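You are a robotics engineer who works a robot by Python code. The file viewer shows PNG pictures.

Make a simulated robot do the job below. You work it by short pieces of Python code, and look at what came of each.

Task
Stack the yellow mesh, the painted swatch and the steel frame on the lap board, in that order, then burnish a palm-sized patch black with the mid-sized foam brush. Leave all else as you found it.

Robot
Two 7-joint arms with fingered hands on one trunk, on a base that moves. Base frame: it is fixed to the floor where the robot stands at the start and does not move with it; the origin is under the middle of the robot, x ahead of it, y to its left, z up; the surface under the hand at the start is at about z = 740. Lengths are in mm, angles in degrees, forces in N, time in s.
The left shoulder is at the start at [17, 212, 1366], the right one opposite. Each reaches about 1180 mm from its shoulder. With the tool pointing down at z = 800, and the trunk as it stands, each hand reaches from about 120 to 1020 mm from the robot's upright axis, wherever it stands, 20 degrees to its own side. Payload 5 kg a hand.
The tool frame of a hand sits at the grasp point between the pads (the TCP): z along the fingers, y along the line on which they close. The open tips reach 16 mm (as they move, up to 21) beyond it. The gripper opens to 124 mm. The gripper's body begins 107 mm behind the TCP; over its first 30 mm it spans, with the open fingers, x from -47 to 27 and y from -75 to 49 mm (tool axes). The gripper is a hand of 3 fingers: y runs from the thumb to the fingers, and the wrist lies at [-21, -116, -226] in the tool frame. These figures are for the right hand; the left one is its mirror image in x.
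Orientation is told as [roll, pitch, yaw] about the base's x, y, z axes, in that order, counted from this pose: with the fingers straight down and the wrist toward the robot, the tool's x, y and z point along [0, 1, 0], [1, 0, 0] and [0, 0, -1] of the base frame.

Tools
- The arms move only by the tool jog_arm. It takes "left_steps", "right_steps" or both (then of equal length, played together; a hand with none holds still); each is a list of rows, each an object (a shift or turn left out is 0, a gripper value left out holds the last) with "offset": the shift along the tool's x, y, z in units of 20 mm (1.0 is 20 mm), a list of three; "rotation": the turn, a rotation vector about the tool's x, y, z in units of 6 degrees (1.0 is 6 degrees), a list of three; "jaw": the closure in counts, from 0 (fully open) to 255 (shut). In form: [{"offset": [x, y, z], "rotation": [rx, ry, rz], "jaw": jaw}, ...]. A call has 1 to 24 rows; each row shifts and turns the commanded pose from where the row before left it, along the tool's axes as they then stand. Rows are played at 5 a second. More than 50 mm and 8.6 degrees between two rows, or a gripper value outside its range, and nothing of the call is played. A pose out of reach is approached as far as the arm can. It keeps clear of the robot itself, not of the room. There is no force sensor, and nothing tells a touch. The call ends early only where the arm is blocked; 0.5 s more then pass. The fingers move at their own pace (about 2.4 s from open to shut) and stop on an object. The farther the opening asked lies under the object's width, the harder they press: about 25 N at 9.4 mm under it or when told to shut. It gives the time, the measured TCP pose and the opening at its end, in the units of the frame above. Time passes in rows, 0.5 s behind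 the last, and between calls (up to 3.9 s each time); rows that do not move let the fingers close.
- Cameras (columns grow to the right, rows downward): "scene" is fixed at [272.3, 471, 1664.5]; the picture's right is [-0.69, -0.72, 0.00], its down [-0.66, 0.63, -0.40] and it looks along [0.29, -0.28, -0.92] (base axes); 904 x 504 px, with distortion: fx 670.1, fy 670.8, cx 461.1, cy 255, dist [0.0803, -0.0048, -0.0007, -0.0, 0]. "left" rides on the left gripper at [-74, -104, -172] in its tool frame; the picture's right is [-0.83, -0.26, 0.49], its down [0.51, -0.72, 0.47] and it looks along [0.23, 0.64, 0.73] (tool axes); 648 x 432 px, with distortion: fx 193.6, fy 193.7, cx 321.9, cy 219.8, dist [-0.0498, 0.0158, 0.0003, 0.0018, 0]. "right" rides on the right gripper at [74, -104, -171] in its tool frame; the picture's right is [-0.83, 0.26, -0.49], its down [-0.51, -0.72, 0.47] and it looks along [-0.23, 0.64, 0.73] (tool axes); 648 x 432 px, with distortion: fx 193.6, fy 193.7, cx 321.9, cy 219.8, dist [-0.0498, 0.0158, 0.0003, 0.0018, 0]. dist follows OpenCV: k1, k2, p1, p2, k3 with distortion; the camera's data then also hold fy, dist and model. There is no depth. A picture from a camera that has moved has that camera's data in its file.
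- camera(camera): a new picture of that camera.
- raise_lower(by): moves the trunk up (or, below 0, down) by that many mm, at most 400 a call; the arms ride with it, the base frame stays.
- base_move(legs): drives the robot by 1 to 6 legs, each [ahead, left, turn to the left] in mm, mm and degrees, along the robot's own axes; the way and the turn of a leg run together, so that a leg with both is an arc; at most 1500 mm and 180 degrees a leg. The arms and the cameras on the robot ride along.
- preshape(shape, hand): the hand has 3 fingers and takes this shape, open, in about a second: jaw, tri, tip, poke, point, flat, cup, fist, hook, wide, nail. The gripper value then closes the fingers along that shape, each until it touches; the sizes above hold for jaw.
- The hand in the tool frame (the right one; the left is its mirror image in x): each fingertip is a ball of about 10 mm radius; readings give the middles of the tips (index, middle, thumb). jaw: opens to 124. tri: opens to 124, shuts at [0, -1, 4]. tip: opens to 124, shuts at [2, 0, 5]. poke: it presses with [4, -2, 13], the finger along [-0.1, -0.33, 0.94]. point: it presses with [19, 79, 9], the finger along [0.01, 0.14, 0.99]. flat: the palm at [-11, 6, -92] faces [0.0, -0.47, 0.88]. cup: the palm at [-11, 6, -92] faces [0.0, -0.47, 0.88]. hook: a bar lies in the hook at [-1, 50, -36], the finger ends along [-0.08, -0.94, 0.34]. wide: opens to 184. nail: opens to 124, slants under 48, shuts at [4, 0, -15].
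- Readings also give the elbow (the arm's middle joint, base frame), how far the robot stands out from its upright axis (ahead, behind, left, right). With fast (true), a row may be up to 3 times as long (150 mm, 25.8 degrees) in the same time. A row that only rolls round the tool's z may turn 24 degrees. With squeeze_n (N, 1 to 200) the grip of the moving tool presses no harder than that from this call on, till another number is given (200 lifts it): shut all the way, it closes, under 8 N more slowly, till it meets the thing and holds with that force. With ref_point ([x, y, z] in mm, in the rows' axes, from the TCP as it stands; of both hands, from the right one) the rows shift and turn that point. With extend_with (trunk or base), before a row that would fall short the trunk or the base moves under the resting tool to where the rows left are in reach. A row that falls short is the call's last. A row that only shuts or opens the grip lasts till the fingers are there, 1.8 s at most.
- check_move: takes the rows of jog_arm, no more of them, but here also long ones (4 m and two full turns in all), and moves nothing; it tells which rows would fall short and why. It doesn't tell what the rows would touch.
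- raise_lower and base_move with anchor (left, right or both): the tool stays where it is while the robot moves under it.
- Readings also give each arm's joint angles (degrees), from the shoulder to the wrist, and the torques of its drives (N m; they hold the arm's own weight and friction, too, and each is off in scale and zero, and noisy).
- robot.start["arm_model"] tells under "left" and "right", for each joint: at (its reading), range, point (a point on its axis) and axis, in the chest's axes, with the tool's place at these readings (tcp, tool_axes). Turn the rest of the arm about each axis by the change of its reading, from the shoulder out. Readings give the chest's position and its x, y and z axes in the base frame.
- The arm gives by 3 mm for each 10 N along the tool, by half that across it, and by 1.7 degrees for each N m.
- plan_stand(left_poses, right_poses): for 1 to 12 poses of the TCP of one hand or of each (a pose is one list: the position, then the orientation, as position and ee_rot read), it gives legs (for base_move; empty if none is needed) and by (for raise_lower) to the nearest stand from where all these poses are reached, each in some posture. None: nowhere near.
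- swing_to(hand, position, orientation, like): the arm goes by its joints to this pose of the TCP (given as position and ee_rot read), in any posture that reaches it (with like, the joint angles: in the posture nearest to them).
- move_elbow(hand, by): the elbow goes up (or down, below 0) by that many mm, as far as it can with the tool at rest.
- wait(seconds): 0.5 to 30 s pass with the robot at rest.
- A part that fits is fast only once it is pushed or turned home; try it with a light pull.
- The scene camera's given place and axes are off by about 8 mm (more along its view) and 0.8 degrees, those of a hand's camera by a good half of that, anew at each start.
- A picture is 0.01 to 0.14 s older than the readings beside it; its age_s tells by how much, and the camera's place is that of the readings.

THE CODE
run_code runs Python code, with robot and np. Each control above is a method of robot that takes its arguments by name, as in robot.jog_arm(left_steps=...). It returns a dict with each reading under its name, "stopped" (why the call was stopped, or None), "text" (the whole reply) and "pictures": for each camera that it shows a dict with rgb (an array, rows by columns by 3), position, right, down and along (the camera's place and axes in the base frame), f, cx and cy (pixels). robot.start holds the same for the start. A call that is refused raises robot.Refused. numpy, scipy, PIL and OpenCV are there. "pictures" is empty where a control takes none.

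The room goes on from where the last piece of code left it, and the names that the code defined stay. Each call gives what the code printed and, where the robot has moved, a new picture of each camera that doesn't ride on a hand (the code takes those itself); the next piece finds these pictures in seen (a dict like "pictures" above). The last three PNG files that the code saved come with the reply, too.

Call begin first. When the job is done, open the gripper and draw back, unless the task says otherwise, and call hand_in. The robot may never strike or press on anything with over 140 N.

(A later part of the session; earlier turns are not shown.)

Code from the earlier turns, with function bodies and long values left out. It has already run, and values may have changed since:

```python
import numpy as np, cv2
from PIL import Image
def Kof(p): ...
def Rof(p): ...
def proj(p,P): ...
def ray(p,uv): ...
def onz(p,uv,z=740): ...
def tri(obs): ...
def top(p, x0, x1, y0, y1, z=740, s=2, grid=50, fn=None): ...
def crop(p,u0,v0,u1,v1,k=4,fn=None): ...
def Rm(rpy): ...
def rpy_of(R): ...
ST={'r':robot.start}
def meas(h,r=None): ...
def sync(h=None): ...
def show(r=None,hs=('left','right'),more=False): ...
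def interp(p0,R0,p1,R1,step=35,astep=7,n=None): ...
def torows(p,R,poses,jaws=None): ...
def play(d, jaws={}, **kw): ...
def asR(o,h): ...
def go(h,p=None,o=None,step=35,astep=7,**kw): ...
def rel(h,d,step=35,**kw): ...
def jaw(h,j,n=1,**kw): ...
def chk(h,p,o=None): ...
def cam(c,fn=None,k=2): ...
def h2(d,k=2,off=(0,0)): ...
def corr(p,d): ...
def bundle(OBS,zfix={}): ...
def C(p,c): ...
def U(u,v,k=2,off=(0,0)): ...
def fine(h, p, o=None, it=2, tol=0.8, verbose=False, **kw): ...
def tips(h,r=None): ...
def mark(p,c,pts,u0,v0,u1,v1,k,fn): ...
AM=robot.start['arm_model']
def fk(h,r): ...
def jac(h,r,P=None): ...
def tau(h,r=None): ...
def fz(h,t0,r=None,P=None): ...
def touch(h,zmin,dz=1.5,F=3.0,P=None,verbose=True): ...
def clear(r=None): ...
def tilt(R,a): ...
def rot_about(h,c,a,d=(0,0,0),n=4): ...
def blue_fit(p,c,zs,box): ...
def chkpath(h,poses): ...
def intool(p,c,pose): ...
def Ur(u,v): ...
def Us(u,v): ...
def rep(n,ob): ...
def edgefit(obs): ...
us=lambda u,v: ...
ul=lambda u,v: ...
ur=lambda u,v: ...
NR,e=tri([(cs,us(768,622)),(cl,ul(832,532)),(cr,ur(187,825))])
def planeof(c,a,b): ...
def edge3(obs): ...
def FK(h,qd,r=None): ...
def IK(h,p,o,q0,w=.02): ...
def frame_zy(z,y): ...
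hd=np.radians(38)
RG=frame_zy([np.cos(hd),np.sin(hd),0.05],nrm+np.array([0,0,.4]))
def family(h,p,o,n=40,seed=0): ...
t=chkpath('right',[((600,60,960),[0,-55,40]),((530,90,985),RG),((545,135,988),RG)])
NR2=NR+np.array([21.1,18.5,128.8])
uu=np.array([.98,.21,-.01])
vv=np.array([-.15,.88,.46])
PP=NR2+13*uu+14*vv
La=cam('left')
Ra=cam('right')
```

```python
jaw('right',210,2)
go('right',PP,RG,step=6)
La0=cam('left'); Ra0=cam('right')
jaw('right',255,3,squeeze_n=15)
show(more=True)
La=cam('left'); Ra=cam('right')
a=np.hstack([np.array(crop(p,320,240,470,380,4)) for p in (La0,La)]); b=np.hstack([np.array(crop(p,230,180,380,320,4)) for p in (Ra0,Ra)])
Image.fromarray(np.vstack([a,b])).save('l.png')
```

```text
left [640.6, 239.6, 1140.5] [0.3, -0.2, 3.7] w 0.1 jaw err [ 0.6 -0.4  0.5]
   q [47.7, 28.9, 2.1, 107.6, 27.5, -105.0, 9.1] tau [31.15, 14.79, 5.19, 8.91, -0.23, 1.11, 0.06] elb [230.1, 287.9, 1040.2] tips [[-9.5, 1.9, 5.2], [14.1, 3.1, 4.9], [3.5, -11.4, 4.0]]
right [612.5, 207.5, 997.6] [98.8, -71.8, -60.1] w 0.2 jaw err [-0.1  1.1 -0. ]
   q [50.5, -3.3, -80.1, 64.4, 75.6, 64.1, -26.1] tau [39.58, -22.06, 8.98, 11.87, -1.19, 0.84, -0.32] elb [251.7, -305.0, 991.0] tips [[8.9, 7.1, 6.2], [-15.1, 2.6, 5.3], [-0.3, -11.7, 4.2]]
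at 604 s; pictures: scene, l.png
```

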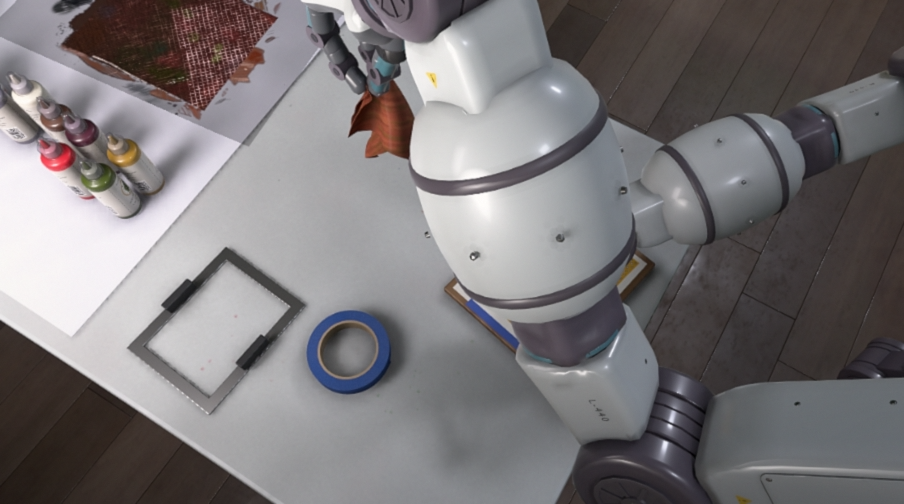

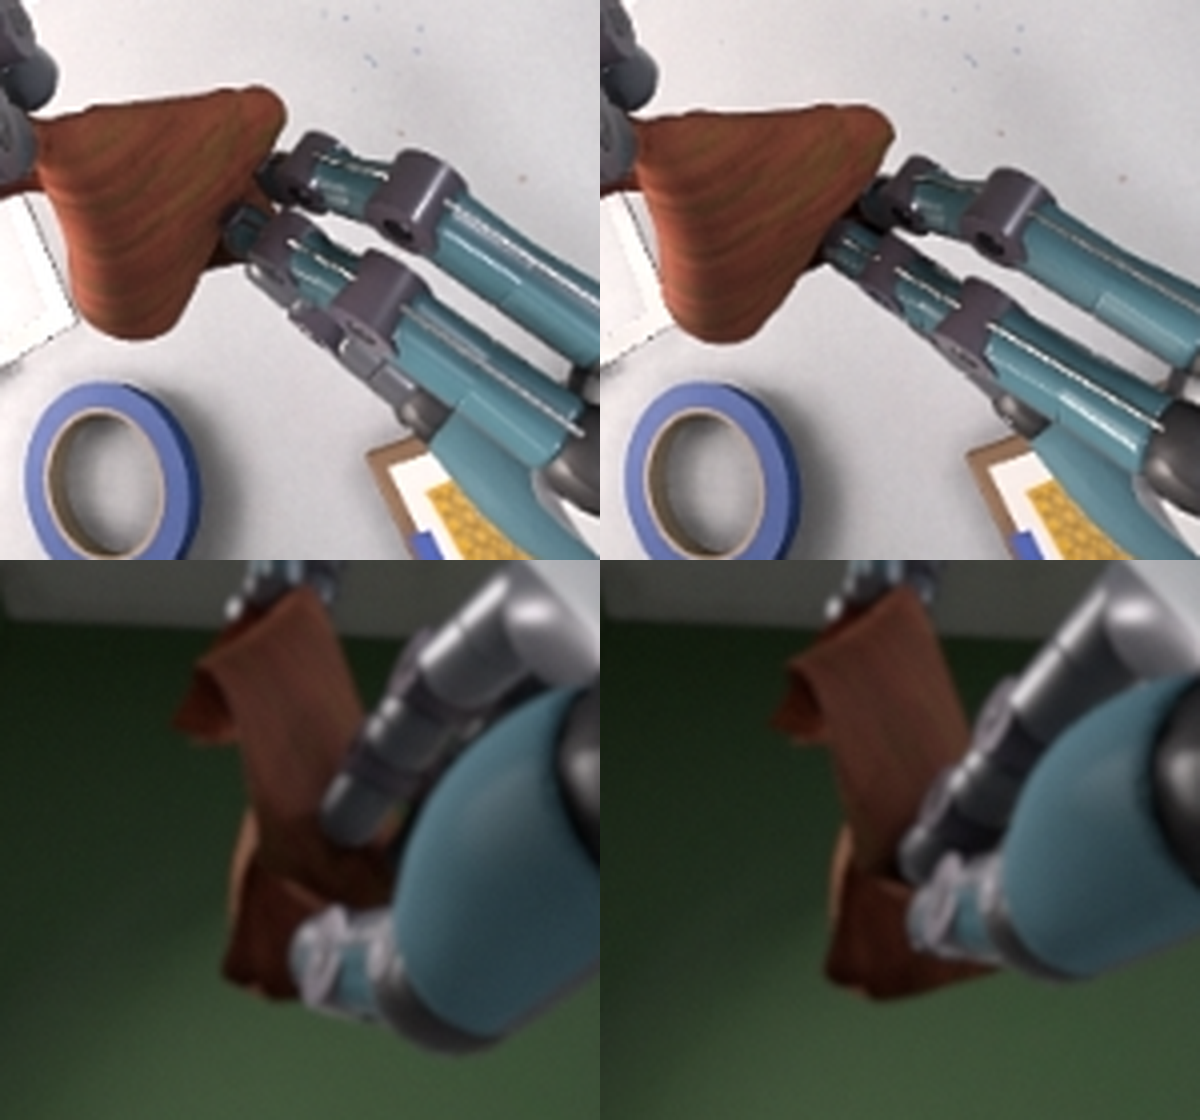

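```python
R1=frame_zy([np.cos(hd)*.94,np.sin(hd)*.94,-.34],[.2,-.1,1])
print(rpy_of(R1))
t=chkpath('right',[((595,160,1020),R1)]); print(t[:40])
if t.startswith('every'):
    go('right',(595,160,1020),R1,step=8,astep=4)
    robot.wait(seconds=1)
    show(more=True); print(np.linalg.norm(meas('left')[0]-meas('right')[0]))
    La=cam('left'); Ra=cam('right')
    crop(La,300,220,520,400,5,'l.png'); crop(Ra,160,120,400,340,4,'r.png')
```

```text
[ 29.33 -67.04   6.61]
every row is in reach
right fingertips a
left [640.5, 239.4, 1140.3] [0.2, -0.2, 3.7] w 0.1 jaw err [ 0.5 -0.6  0.3]
   q [47.8, 28.9, 2.2, 107.6, 27.5, -105.0, 9.1] tau [31.9, 15.34, 5.41, 9.09, -0.27, 1.13, 0.14] elb [224.0, 286.0, 1035.6] tips [[-9.5, 1.9, 5.2], [14.1, 3.1, 4.9], [3.5, -11.4, 4.0]]
right [595.9, 157.2, 1018.4] [29.1, -66.6, 7.1] w 0.2 jaw err [ 0.9 -2.8 -1.6]
   q [47.6, 9.0, -72.1, 92.9, 108.2, 41.4, -68.3] tau [37.47, -17.32, 9.76, 11.6, -1.62, 0.1, -0.1] elb [239.2, -408.2, 973.0] tips [[9.1, 5.7, 4.3], [-15.9, 5.3, 4.2], [-1.2, -5.0, 3.2]]
153.64117286717126
at 609 s; pictures: scene, l.png, r.png
```

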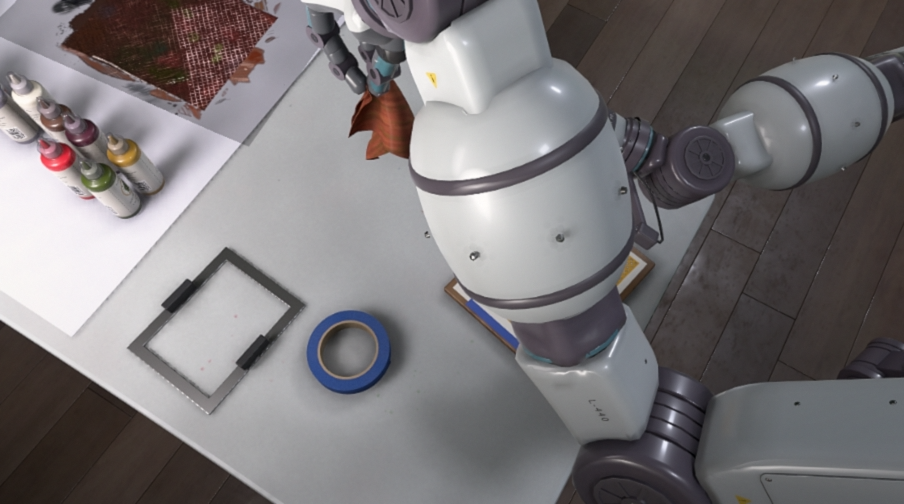

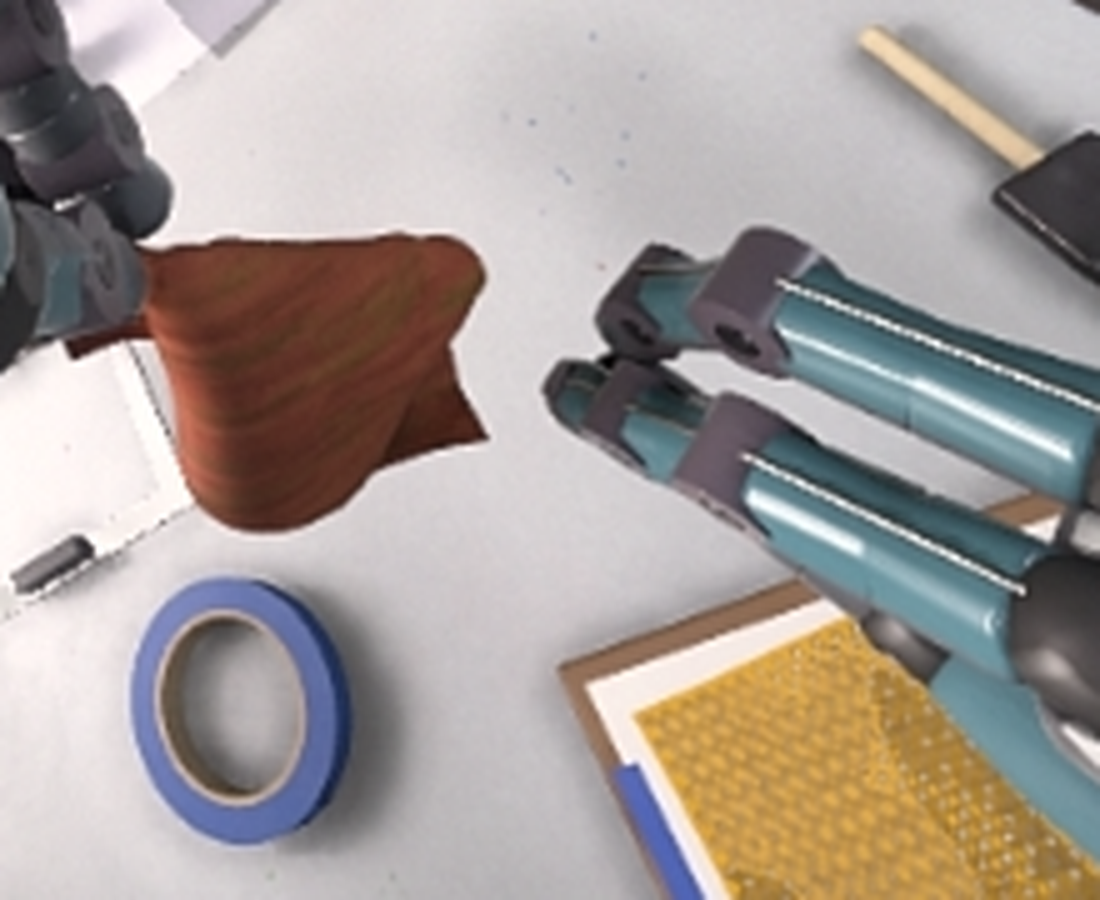

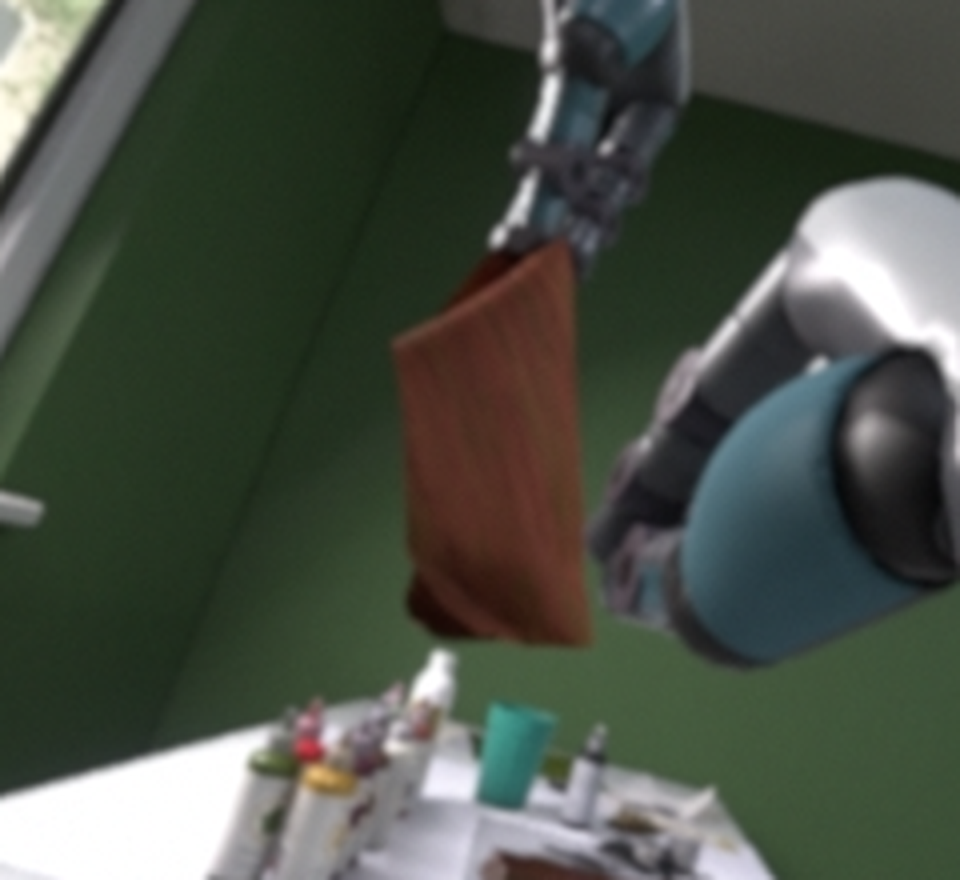

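```python
go('right',(600,110,1030),[0,-45,40],step=20)
go('right',(690,110,1030),[0,-45,40],step=25)
robot.wait(seconds=1)
Sa=cam('scene'); La=cam('left'); Ra=cam('right')
crop(La,300,240,420,340,8,'l.png'); crop(Ra,120,70,290,260,5,'r.png'); show(more=True)
```

```text
left [640.4, 239.5, 1140.8] [0.3, -0.2, 3.7] w 0.1 jaw err [ 0.4 -0.5  0.8]
   q [47.7, 28.9, 2.1, 107.6, 27.5, -105.0, 9.1] tau [30.99, 14.18, 5.39, 8.51, -0.2, 1.16, 0.02] elb [224.4, 289.2, 1040.6] tips [[-9.5, 1.9, 5.2], [14.1, 3.1, 4.9], [3.5, -11.4, 4.0]]
right [688.8, 107.9, 1026.6] [0.5, -45.0, 39.7] w 0.2 jaw err [-1.2 -2.1 -3.4]
   q [74.4, 17.5, -85.0, 92.2, 163.8, 34.0, -96.8] tau [49.13, -5.78, 15.0, 8.04, -1.45, -0.43, -0.37] elb [369.0, -477.6, 1141.4] tips [[7.7, 4.7, 4.2], [-14.7, 5.2, 3.9], [-1.8, -4.6, 2.1]]
at 616 s; pictures: scene, l.png, r.png
```

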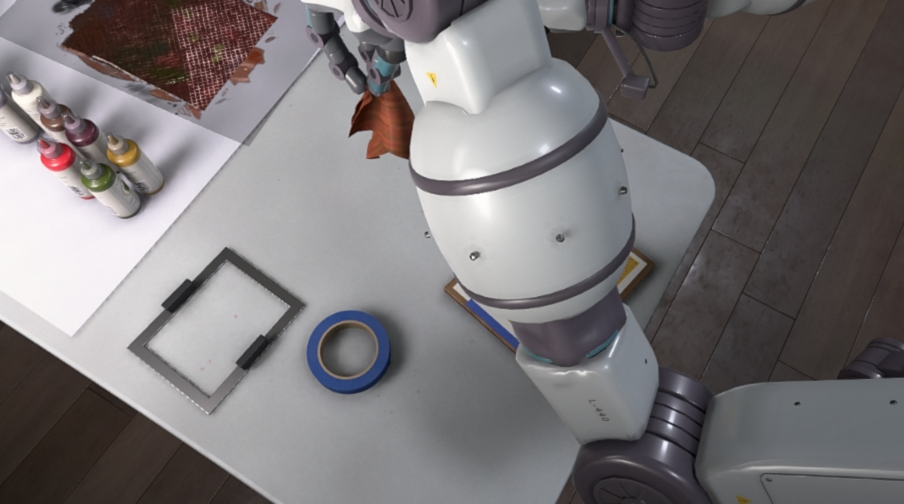

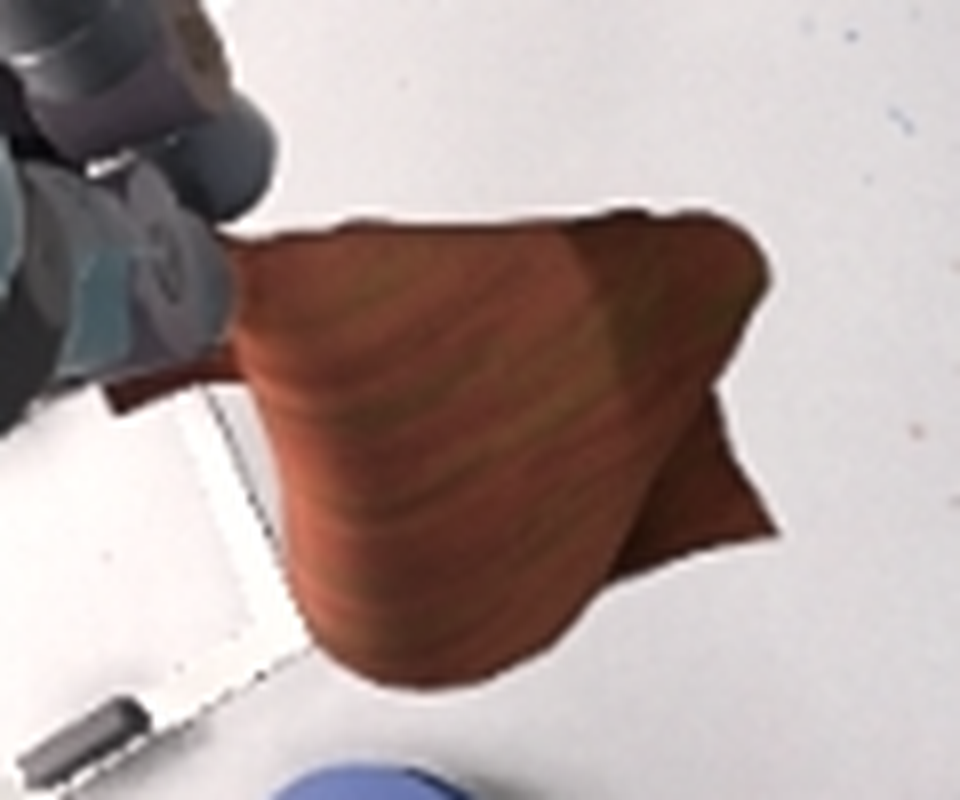

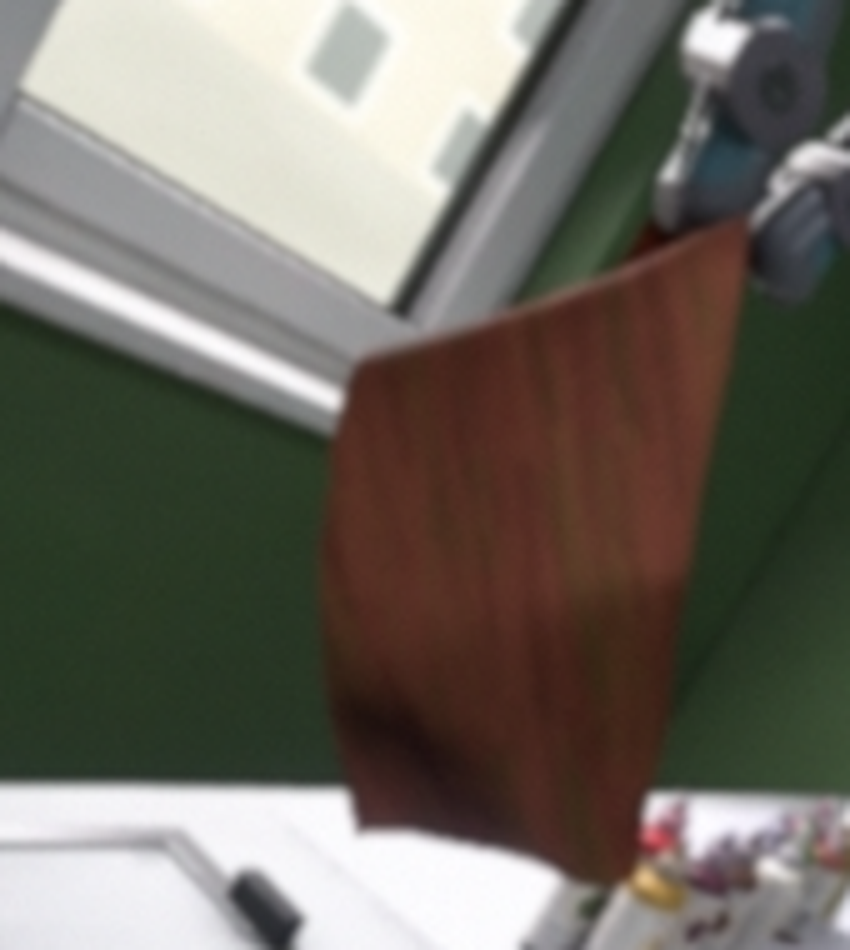

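```python
cl,cr=C(La,'left'),C(Ra,'right')
NR3,e=tri([(cl,ul(781,538)),(cr,ur(356,831))]); print(NR3,e)
print('bottom',edge3([(cl,ul(781,538),ul(720,420)),(cr,ur(356,831),ur(500,842))]))
print('side',edge3([(cl,ul(781,538),ul(620,578)),(cr,ur(356,831),ur(335,710))]))
print(np.round(cl['position']),np.round(cr['position']))
print(robot.start['text'][:3000])
```

```text
[605.75 201.39 987.45] [array([-0.1,  0.5]), array([0.8, 0.2])]
bottom (array([1.  , 0.08, 0.  ]), array([0.  , 0.39, 1.61]))
side (array([0.01, 0.89, 0.45]), array([-0.  ,  0.09,  1.91]))
[ 547.  157. 1309.] [ 491.   32. 1081.]
clock: 0.0
left_position: [489.3, 588.7, 963.3]
left_ee_rot: [0.0, 0.0, 0.0]
left_width: 123.6
left_shape: jaw
left_fingertips: [[-8.6, 71.1, 3.7], [15.3, 70.6, 5.5], [0.4, -71.7, 2.3]]
left_joint angles: [5.6, 31.4, 35.3, 113.6, 44.6, -88.0, -14.1]
left_joint torques: [10.07, 25.85, 6.38, 10.96, 0.35, 1.01, 0.11]
left_elbow: [14.2, 480.8, 967.0]
right_position: [600.7, 24.0, 899.6]
right_ee_rot: [-0.1, 0.0, 0.1]
right_width: 123.5
right_shape: jaw
right_fingertips: [[9.2, 71.2, 4.1], [-15.8, 72.0, 4.7], [0.0, -71.7, 2.5]]
right_joint angles: [33.1, 14.3, -42.3, 113.0, 0.7, -93.0, 44.2]
right_joint torques: [33.99, -6.32, 7.5, 12.6, -1.12, 0.71, -0.28]
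right_elbow: [221.3, -305.9, 942.6]
trunk travel left (down, up): [-549.0, 14.0]
robot x, y, heading: [1.8, -0.2, -0.1]
stands out: [696.0, 260.0, 665.0, 391.0]
chest position: [-2.0, -0.5, 1369.5]
chest axes: [[0.984, 0.0, -0.1782], [0.0, 1.0, 0.0], [0.1782, 0.0, 0.984]]
at 616 s; pictures: none, as the robot has not moved
```

```python
go('right',(600,90,1000),[0,-55,35],step=25)
r=robot.preshape(shape='tip',hand='right'); ST['r']=r; print(r['right_fingertips'],r['right_width'])
for j in (180,215,235,245,255):
    r=jaw('right',j,2); print(j,r['right_fingertips'],r['right_width'])
La=cam('left','l.png'); Ra=cam('right','r.png'); show(more=True)
```

```text
[[0.9, 67.5, 4.6], [-12.8, -5.1, -53.5], [0.1, -68.9, 3.6]] 116.2
180 [[1.7, 28.0, 4.5], [-13.2, -3.8, -57.1], [-0.1, -29.6, 4.3]] 33.5
215 [[1.6, 19.0, 5.1], [-12.5, -5.1, -56.8], [-0.1, -19.7, 3.8]] 19.0
235 [[4.5, 8.4, 2.7], [-13.3, -3.8, -61.9], [0.2, -6.6, 0.7]] 12.9
245 [[2.9, 13.0, 5.4], [-12.3, -5.1, -58.0], [0.2, -11.7, 3.0]] 5.7
255 [[4.3, 5.0, 4.9], [-12.4, -3.4, -61.1], [0.0, -8.2, 3.4]] 0.2
left [640.4, 240.0, 1140.1] [0.3, -0.2, 3.7] w 0.1 jaw err [0.4 0.  0.1]
   q [47.7, 28.9, 2.1, 107.6, 27.5, -105.0, 9.1] tau [31.62, 15.06, 5.25, 8.76, -0.29, 1.11, 0.09] elb [226.7, 289.5, 1040.8] tips [[-9.5, 1.9, 5.2], [14.1, 3.1, 4.9], [3.5, -11.4, 4.0]]
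right [601.0, 88.5, 1000.1] [0.3, -54.8, 35.2] w 0.2 tip err [ 1.  -1.5  0.1]
   q [59.1, 20.2, -80.8, 102.8, 138.6, 43.1, -90.5] tau [41.16, -7.57, 12.95, 10.87, -1.63, -0.41, -0.3] elb [291.7, -498.1, 1046.0] tips [[4.3, 5.0, 4.9], [-12.4, -3.4, -61.1], [0.0, -8.2, 3.4]]
at 628 s; pictures: scene, l.png, r.png
```

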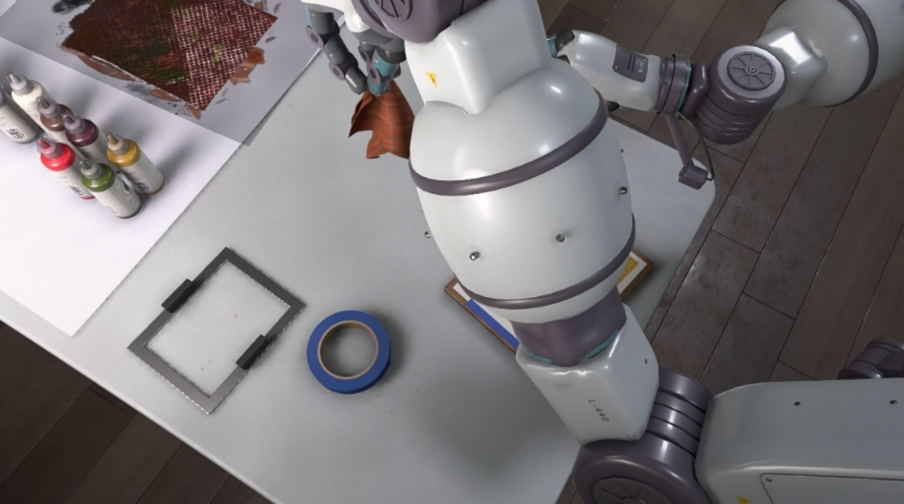

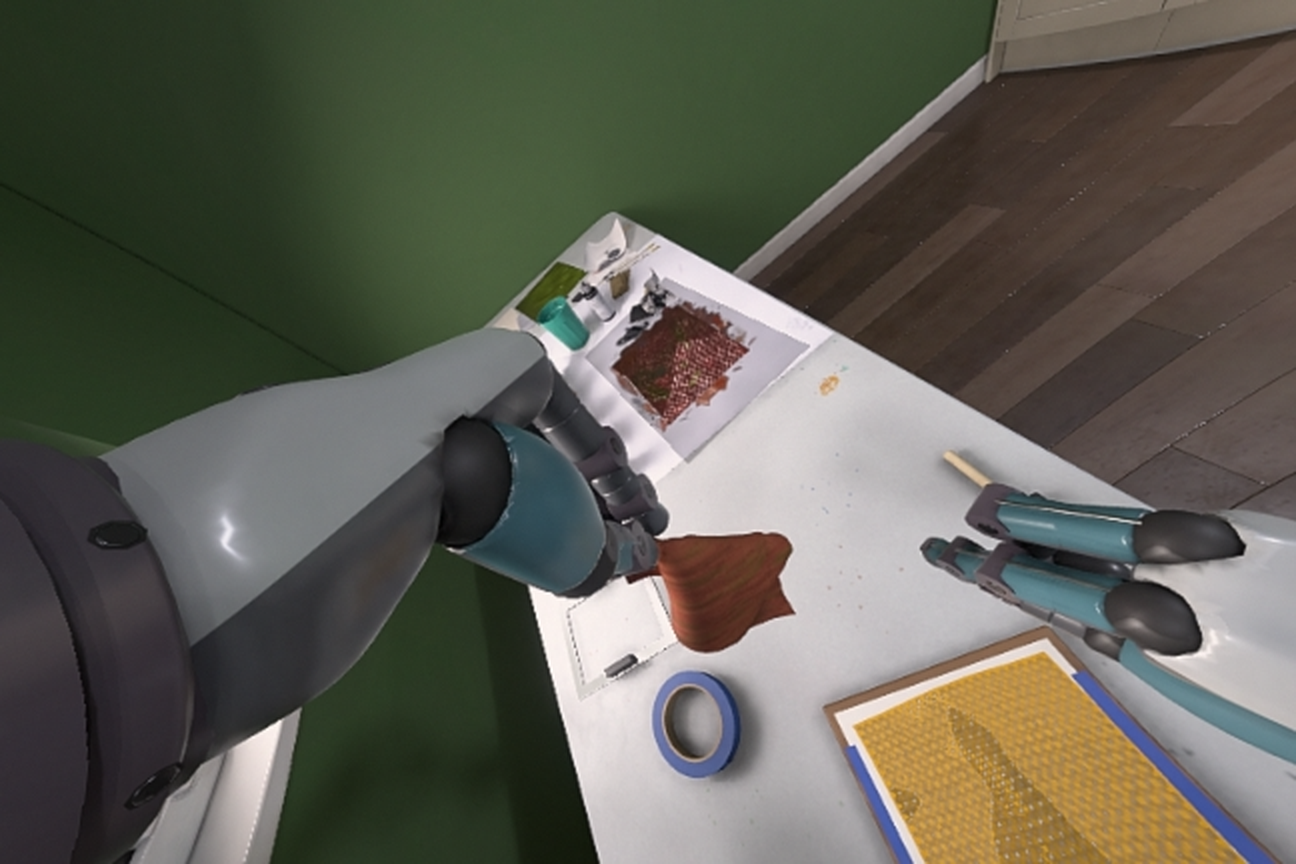

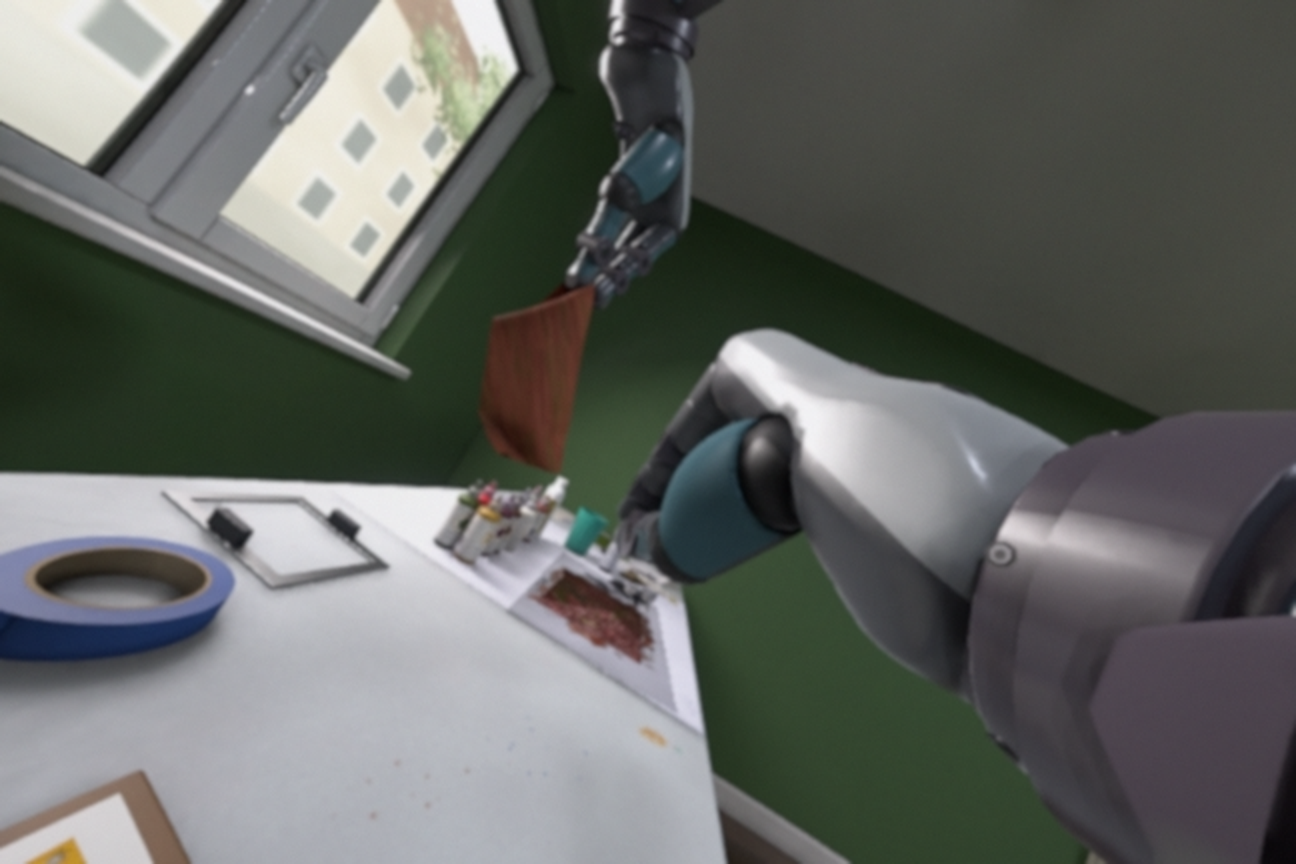

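```python
uu=np.array([1,.08,0]); vv=np.array([0.01,.89,.45])
pts=[NR3+t*uu for t in (0,10,20,30,40,50)]+[NR3+t*vv for t in (10,20,30,40,50)]+[NR3+t*(uu+vv) for t in (10,20,30)]
mark(La,'left',pts,320,250,420,340,9,'l.png'); mark(Ra,'right',pts,220,130,320,250,8,'r.png')
```

```text
at 628 s; pictures: l.png, r.png
```

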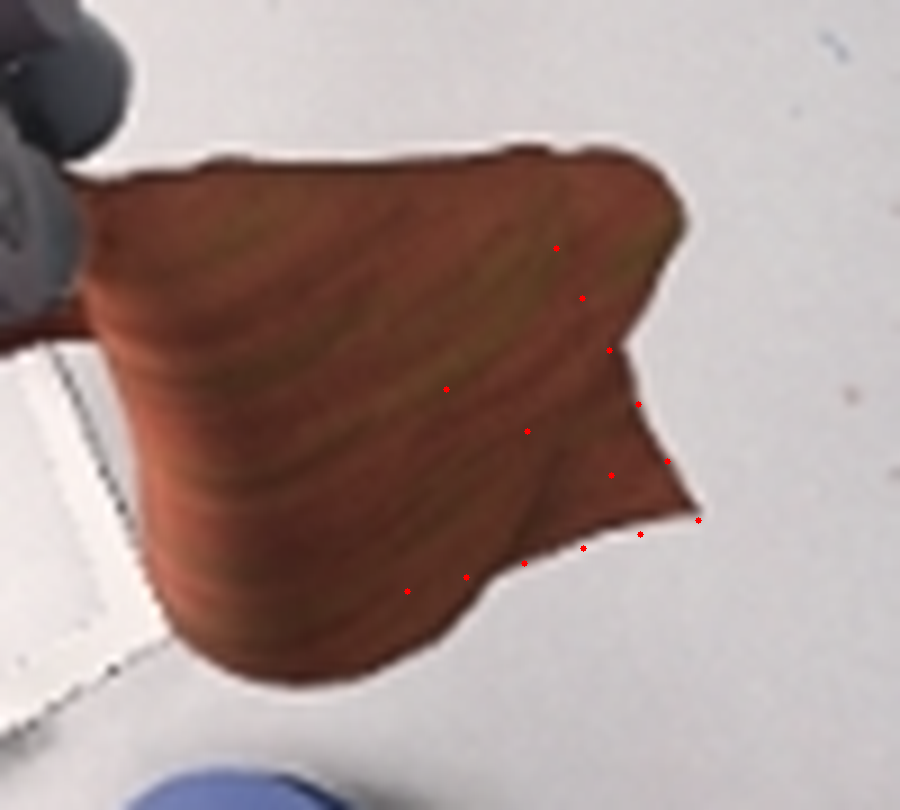

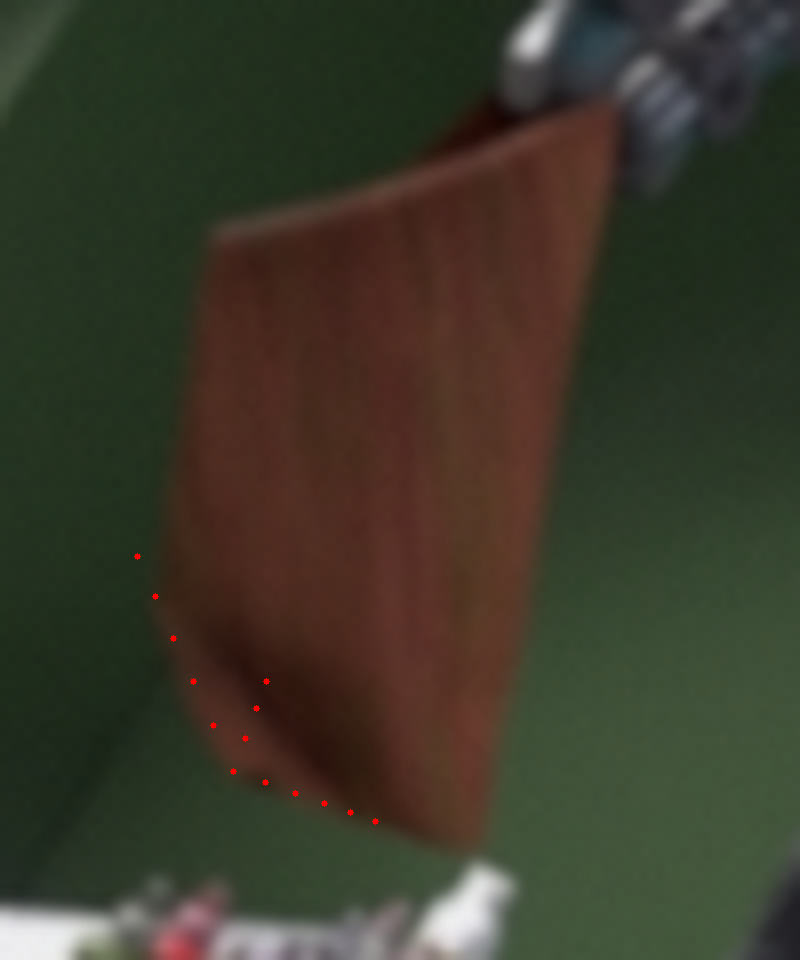

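```python
RH=frame_zy([np.cos(np.radians(25)),np.sin(np.radians(25)),0.1],[.4,-1,0]); print(rpy_of(RH))
t=chkpath('left',[((680,200,1140),[0,0,50])]); print(t[:40])
t2=chkpath('right',[((570,40,1000),[0,-60,30]),((560,110,1000),RH),((640,160,1015),RH)]); print(t2[:200])
q,e,pt=IK('left',(680,200,1140),[0,0,50],ST['r']['left_joint angles']); print(np.round(q),e,np.round(pt[3]),np.round(pt[5]))
for q,el in family('right',(660,170,1020),RH,n=14): print(np.round(q),np.round(el))
```

```text
[ 95.71  -0.32 -65.03]
every row is in reach
left fingertips at
every row is in reach
right fingertips at the last pose, as now bent (base frame): [[647.0, 156.0, 1019.0], [585.0, 137.0, 995.0], [640.0, 168.0, 1014.0]]
[  54.    9.    1.  102.  -21. -115.   31.] 0.01716608937794876 [ 299.  128. 1031.] [ 589.  125. 1365.]
[ 32. -23. -46.  66.  87.  62.  -2.] [ 125. -158.  961.]
[ 32. -23. -46.  66.  87.  62.  -2.] [ 125. -158.  961.]
[ 32. -23. -46.  66.  87.  62.  -2.] [ 125. -158.  961.]
[  58.  -11.  -84.   66.  -50.  -90. -172.] [ 288. -241. 1038.]
[  90.  -21. -131.   66.    8. -103. -139.] [ 376. -170. 1244.]
at 628 s; pictures: scene
```

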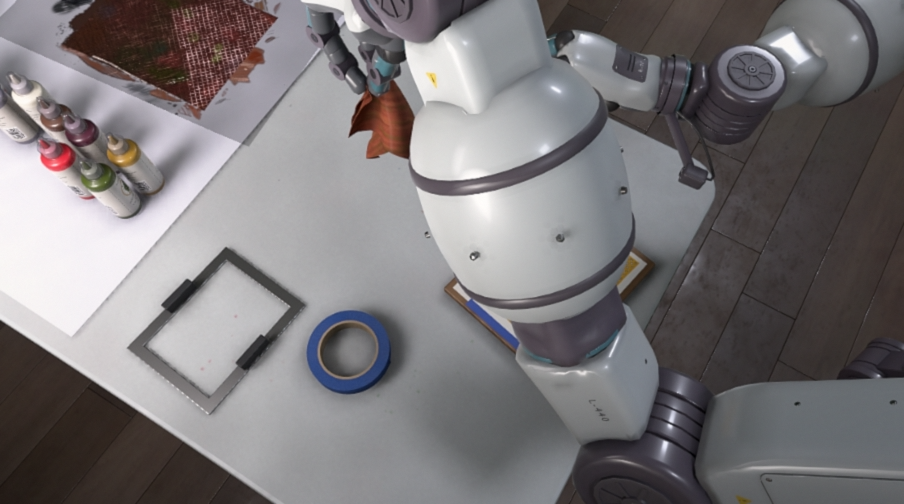

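```python
for p,o in [((660,200,1040),[0,0,60]),((660,200,1040),[0,0,80])]:
    print(p,o)
    for q,el in family('left',p,o,n=24): print('  ',np.round(q),np.round(el))
for hdg in (30,50):
    a=np.radians(hdg); RH=frame_zy([np.cos(a),np.sin(a),0.1],[np.sin(a),-np.cos(a),0]); print(hdg)
    for q,el in family('right',(650,175,915),RH,n=24): print('  ',np.round(q),np.round(el))
```

```text
(660, 200, 1040) [0, 0, 60]
   [  45.    8.   -1.  102.  155.  112. -137.] [244. 125. 981.]
   [  48.  -10.   16.  102.  135.  100. -154.] [258. -17. 993.]
   [ 48. -12.  18. 102. -47. -99.  25.] [261. -33. 998.]
   [  46.   18.   -9.  102.  -13. -115.   54.] [241. 197. 999.]
   [  46.   18.   -9.  102.  -13. -115.   54.] [241. 197. 999.]
   [  49.  -14.   20.  102.  132.   97. -157.] [ 263.  -48. 1004.]
   [ 54. -23.  31. 102. -57. -88.  17.] [ 274. -116. 1043.]
   [  54.  -23.   31.  102.  123.   88. -163.] [ 274. -116. 1043.]
   [  54.   37.  -31.  102.   13. -115.   77.] [ 242.  325. 1083.]
   [  54.   37.  -31.  102.   13. -115.   77.] [ 242.  325. 1083.]
   [  55.   39.  -34.  102. -164.  114. -100.] [ 243.  337. 1096.]
   [  55.   39.  -34.  102. -164.  114. -100.] [ 243.  337. 1096.]
   [  65.   46.  -50.  102.   29. -110.   91.] [ 249.  382. 1164.]
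   [  79.   52.  -69.  102. -140.  104.  -79.] [ 257.  409. 1239.]
   [  93.   53.  -88.  102. -132.   97.  -72.] [ 267.  417. 1306.]
   [100.  53. -98. 102.  52. -94. 111.] [ 272.  416. 1340.]
   [-66. 130.  63. 102.  59. -86. 116.] [ 283.  402. 1409.]
   [ -44.  147.   26.  102. -104.   62.  -53.] [ 314.  302. 1560.]
(660, 200, 1040) [0, 0, 80]
   [  49.    0.    4.   96.  -42. -115.   52.] [269.  61. 995.]
   [  49.    0.    4.   96.  -42. -115.   52.] [269.  61. 995.]
   [  50.   -7.   11.   96.  129.  109. -134.] [ 273.    5. 1002.]
   [  52.  -16.   21.   96.  -61. -101.   40.] [ 280.  -64. 1025.]
   [  53.  -18.   24.   96.  116.   98. -141.] [ 282.  -82. 1034.]
   [  54.  -19.   25.   96.  115.   97. -141.] [ 283.  -88. 1038.]
   [ 55. -21.  27.  96. -67. -95.  38.] [ 285. -101. 1046.]
   [ 56. -23.  30.  96. -69. -93.  37.] [ 287. -116. 1056.]
   [  56.  -23.   30.   96.  111.   93. -143.] [ 287. -116. 1056.]
   [  80.   47.  -69.   96. -138.  115.  -63.] [ 286.  380. 1234.]
   [  80.   47.  -69.   96. -138.  115.  -63.] [ 286.  380. 1234.]
   [  80.   47.  -69.   96.   42. -115.  117.] [ 286.  380. 1234.]
   [  80.   47.  -69.   96.   42. -115.  117.] [ 286.  380. 1234.]
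   [  80.   47.  -69.   96.   42. -115.  117.] [ 286.  380. 1234.]
   [  83.   48.  -74.   96. -134.  113.  -61.] [ 288.  385. 1253.]
   [  99.   49.  -96.   96.   57. -104.  126.] [ 299.  389. 1332.]
   [ 100.   48.  -99.   96. -121.  103.  -53.] [ 301.  388. 1341.]
   [-66. 135.  62.  96.  68. -94. 132.] [ 312.  372. 1414.]
30
   [  31.  -21.  -47.   56.  -99.  -58. -167.] [ 122. -171.  954.]
   [  30.  -23.  -43.   56. -104.  -56. -166.] [ 108. -159.  954.]
   [  30.  -23.  -43.   56. -104.  -56. -166.] [ 108. -159.  954.]
   [  30.  -23.  -43.   56. -104.  -56. -166.] [ 108. -159.  954.]
   [ 30. -23. -43.  56.  76.  56.  14.] [ 108. -159.  954.]
   [ 30. -23. -43.  56.  76.  56.  14.] [ 108. -159.  954.]
   [ 30. -23. -43.  56.  76.  56.  14.] [ 108. -159.  954.]
   [ 30. -23. -43.  56.  76.  56.  14.] [ 108. -159.  954.]
   [  33.  -20.  -51.   56.  -94.  -61. -167.] [ 133. -180.  954.]
   [ 34. -19. -52.  56.  87.  61.  13.] [ 138. -183.  955.]
   [  49.  -13.  -80.   56.  -63.  -78. -163.] [ 232. -228.  992.]
   [  79.  -22. -135.   56.   -1.  -96. -136.] [ 342. -166. 1162.]
50
   [ 27. -15. -40.  67.  75.  31.  16.] [  96. -220.  924.]
   [  25.  -17.  -37.   67. -110.  -28. -163.] [  84. -206.  925.]
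   [  31.  -11.  -50.   67.  -93.  -37. -166.] [ 129. -252.  926.]
   [  31.  -11.  -50.   67.  -93.  -37. -166.] [ 129. -252.  926.]
   [ 24. -19. -34.  67.  65.  26.  19.] [  73. -193.  927.]
   [ 23. -20. -32.  67.  62.  25.  21.] [  68. -186.  929.]
   [ 22. -22. -30.  67.  57.  23.  23.] [  61. -176.  931.]
   [ 34.  -9. -55.  67.  93.  41.  14.] [ 150. -268.  931.]
   [  21.  -23.  -27.   67. -128.  -21. -154.] [  55. -166.  934.]
   [  21.  -23.  -27.   67. -128.  -21. -154.] [  55. -166.  934.]
   [ 21. -23. -27.  67.  52.  21.  26.] [  55. -166.  934.]
   [  48.   -3.  -78.   67.  -67.  -57. -162.] [ 239. -312.  976.]
   [  62.   -2. -100.   67.  -49.  -70. -153.] [ 316. -314. 1048.]
   [  73.   -6. -118.   67.  -34.  -78. -143.] [ 359. -287. 1113.]
   [  88.  -20. -147.   67.   -5.  -85. -123.] [ 378. -191. 1220.]
at 628 s; pictures: none, as the robot has not moved
```

```python
go('right',(570,20,980),[0,-60,35],step=25)
go('left',(670,200,1050),[0,0,3.5],step=12)
ST['r']=robot.move_elbow(hand='left',by=180); sync('left'); show(more=True)
t=chkpath('left',[((670,200,1050),[0,-5,60])]); print(t[:40])
if t.startswith('every'):
    go('left',(670,200,1050),[0,-5,60],astep=3)
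    robot.wait(seconds=2); show(more=True); clear()
    Sa=cam('scene','s.png'); La=cam('left','l.png'); Ra=cam('right','r.png')
```

```text
left [670.8, 201.7, 1050.0] [0.3, -0.2, 3.7] w 0.1 jaw err [0. 0. 0.]
   q [59.4, 56.1, -43.1, 103.7, 46.3, -74.8, 39.8] tau [29.15, 16.82, 14.48, 4.61, -0.66, 0.99, 0.09] elb [183.4, 438.8, 1183.6] tips [[-9.5, 1.9, 5.2], [14.1, 3.1, 4.9], [3.5, -11.4, 4.0]]
right [571.1, 19.4, 980.6] [0.1, -59.9, 35.1] w 0.2 tip err [ 1.1 -0.6  0.6]
   q [51.6, 28.2, -78.4, 107.5, 122.4, 40.2, -80.4] tau [35.62, -1.88, 12.2, 11.23, -1.36, 0.02, -0.07] elb [238.1, -564.0, 1024.8] tips [[4.0, 4.8, 5.5], [-13.5, -2.2, -72.0], [0.0, -8.2, 3.4]]
every row is in reach
left fingertips at
left [671.0, 199.0, 1050.5] [0.3, -5.1, 59.8] w 0.1 jaw err [ 1.  -1.   0.5]
   q [62.5, 42.9, -46.1, 101.6, 19.5, -112.4, 87.1] tau [34.11, 11.13, 12.16, 5.96, -1.46, -0.08, 0.06] elb [253.8, 359.5, 1142.7] tips [[-9.5, 1.9, 5.2], [14.1, 3.1, 4.9], [3.5, -11.4, 4.0]]
right [571.1, 19.3, 980.5] [0.1, -59.9, 35.1] w 0.2 tip err [ 1.1 -0.7  0.5]
   q [51.6, 28.2, -78.4, 107.5, 122.4, 40.2, -80.4] tau [37.5, -2.06, 12.47, 12.13, -1.71, 0.02, -0.16] elb [238.1, -564.0, 1024.8] tips [[4.0, 4.8, 5.5], [-13.5, -2.2, -72.0], [0.0, -8.2, 3.4]]
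left elbow [ 253.8  359.5 1142.7]  right elbow [ 238.1 -564.  1024.8]
at 641 s; pictures: scene, s.png, l.png, r.png
```

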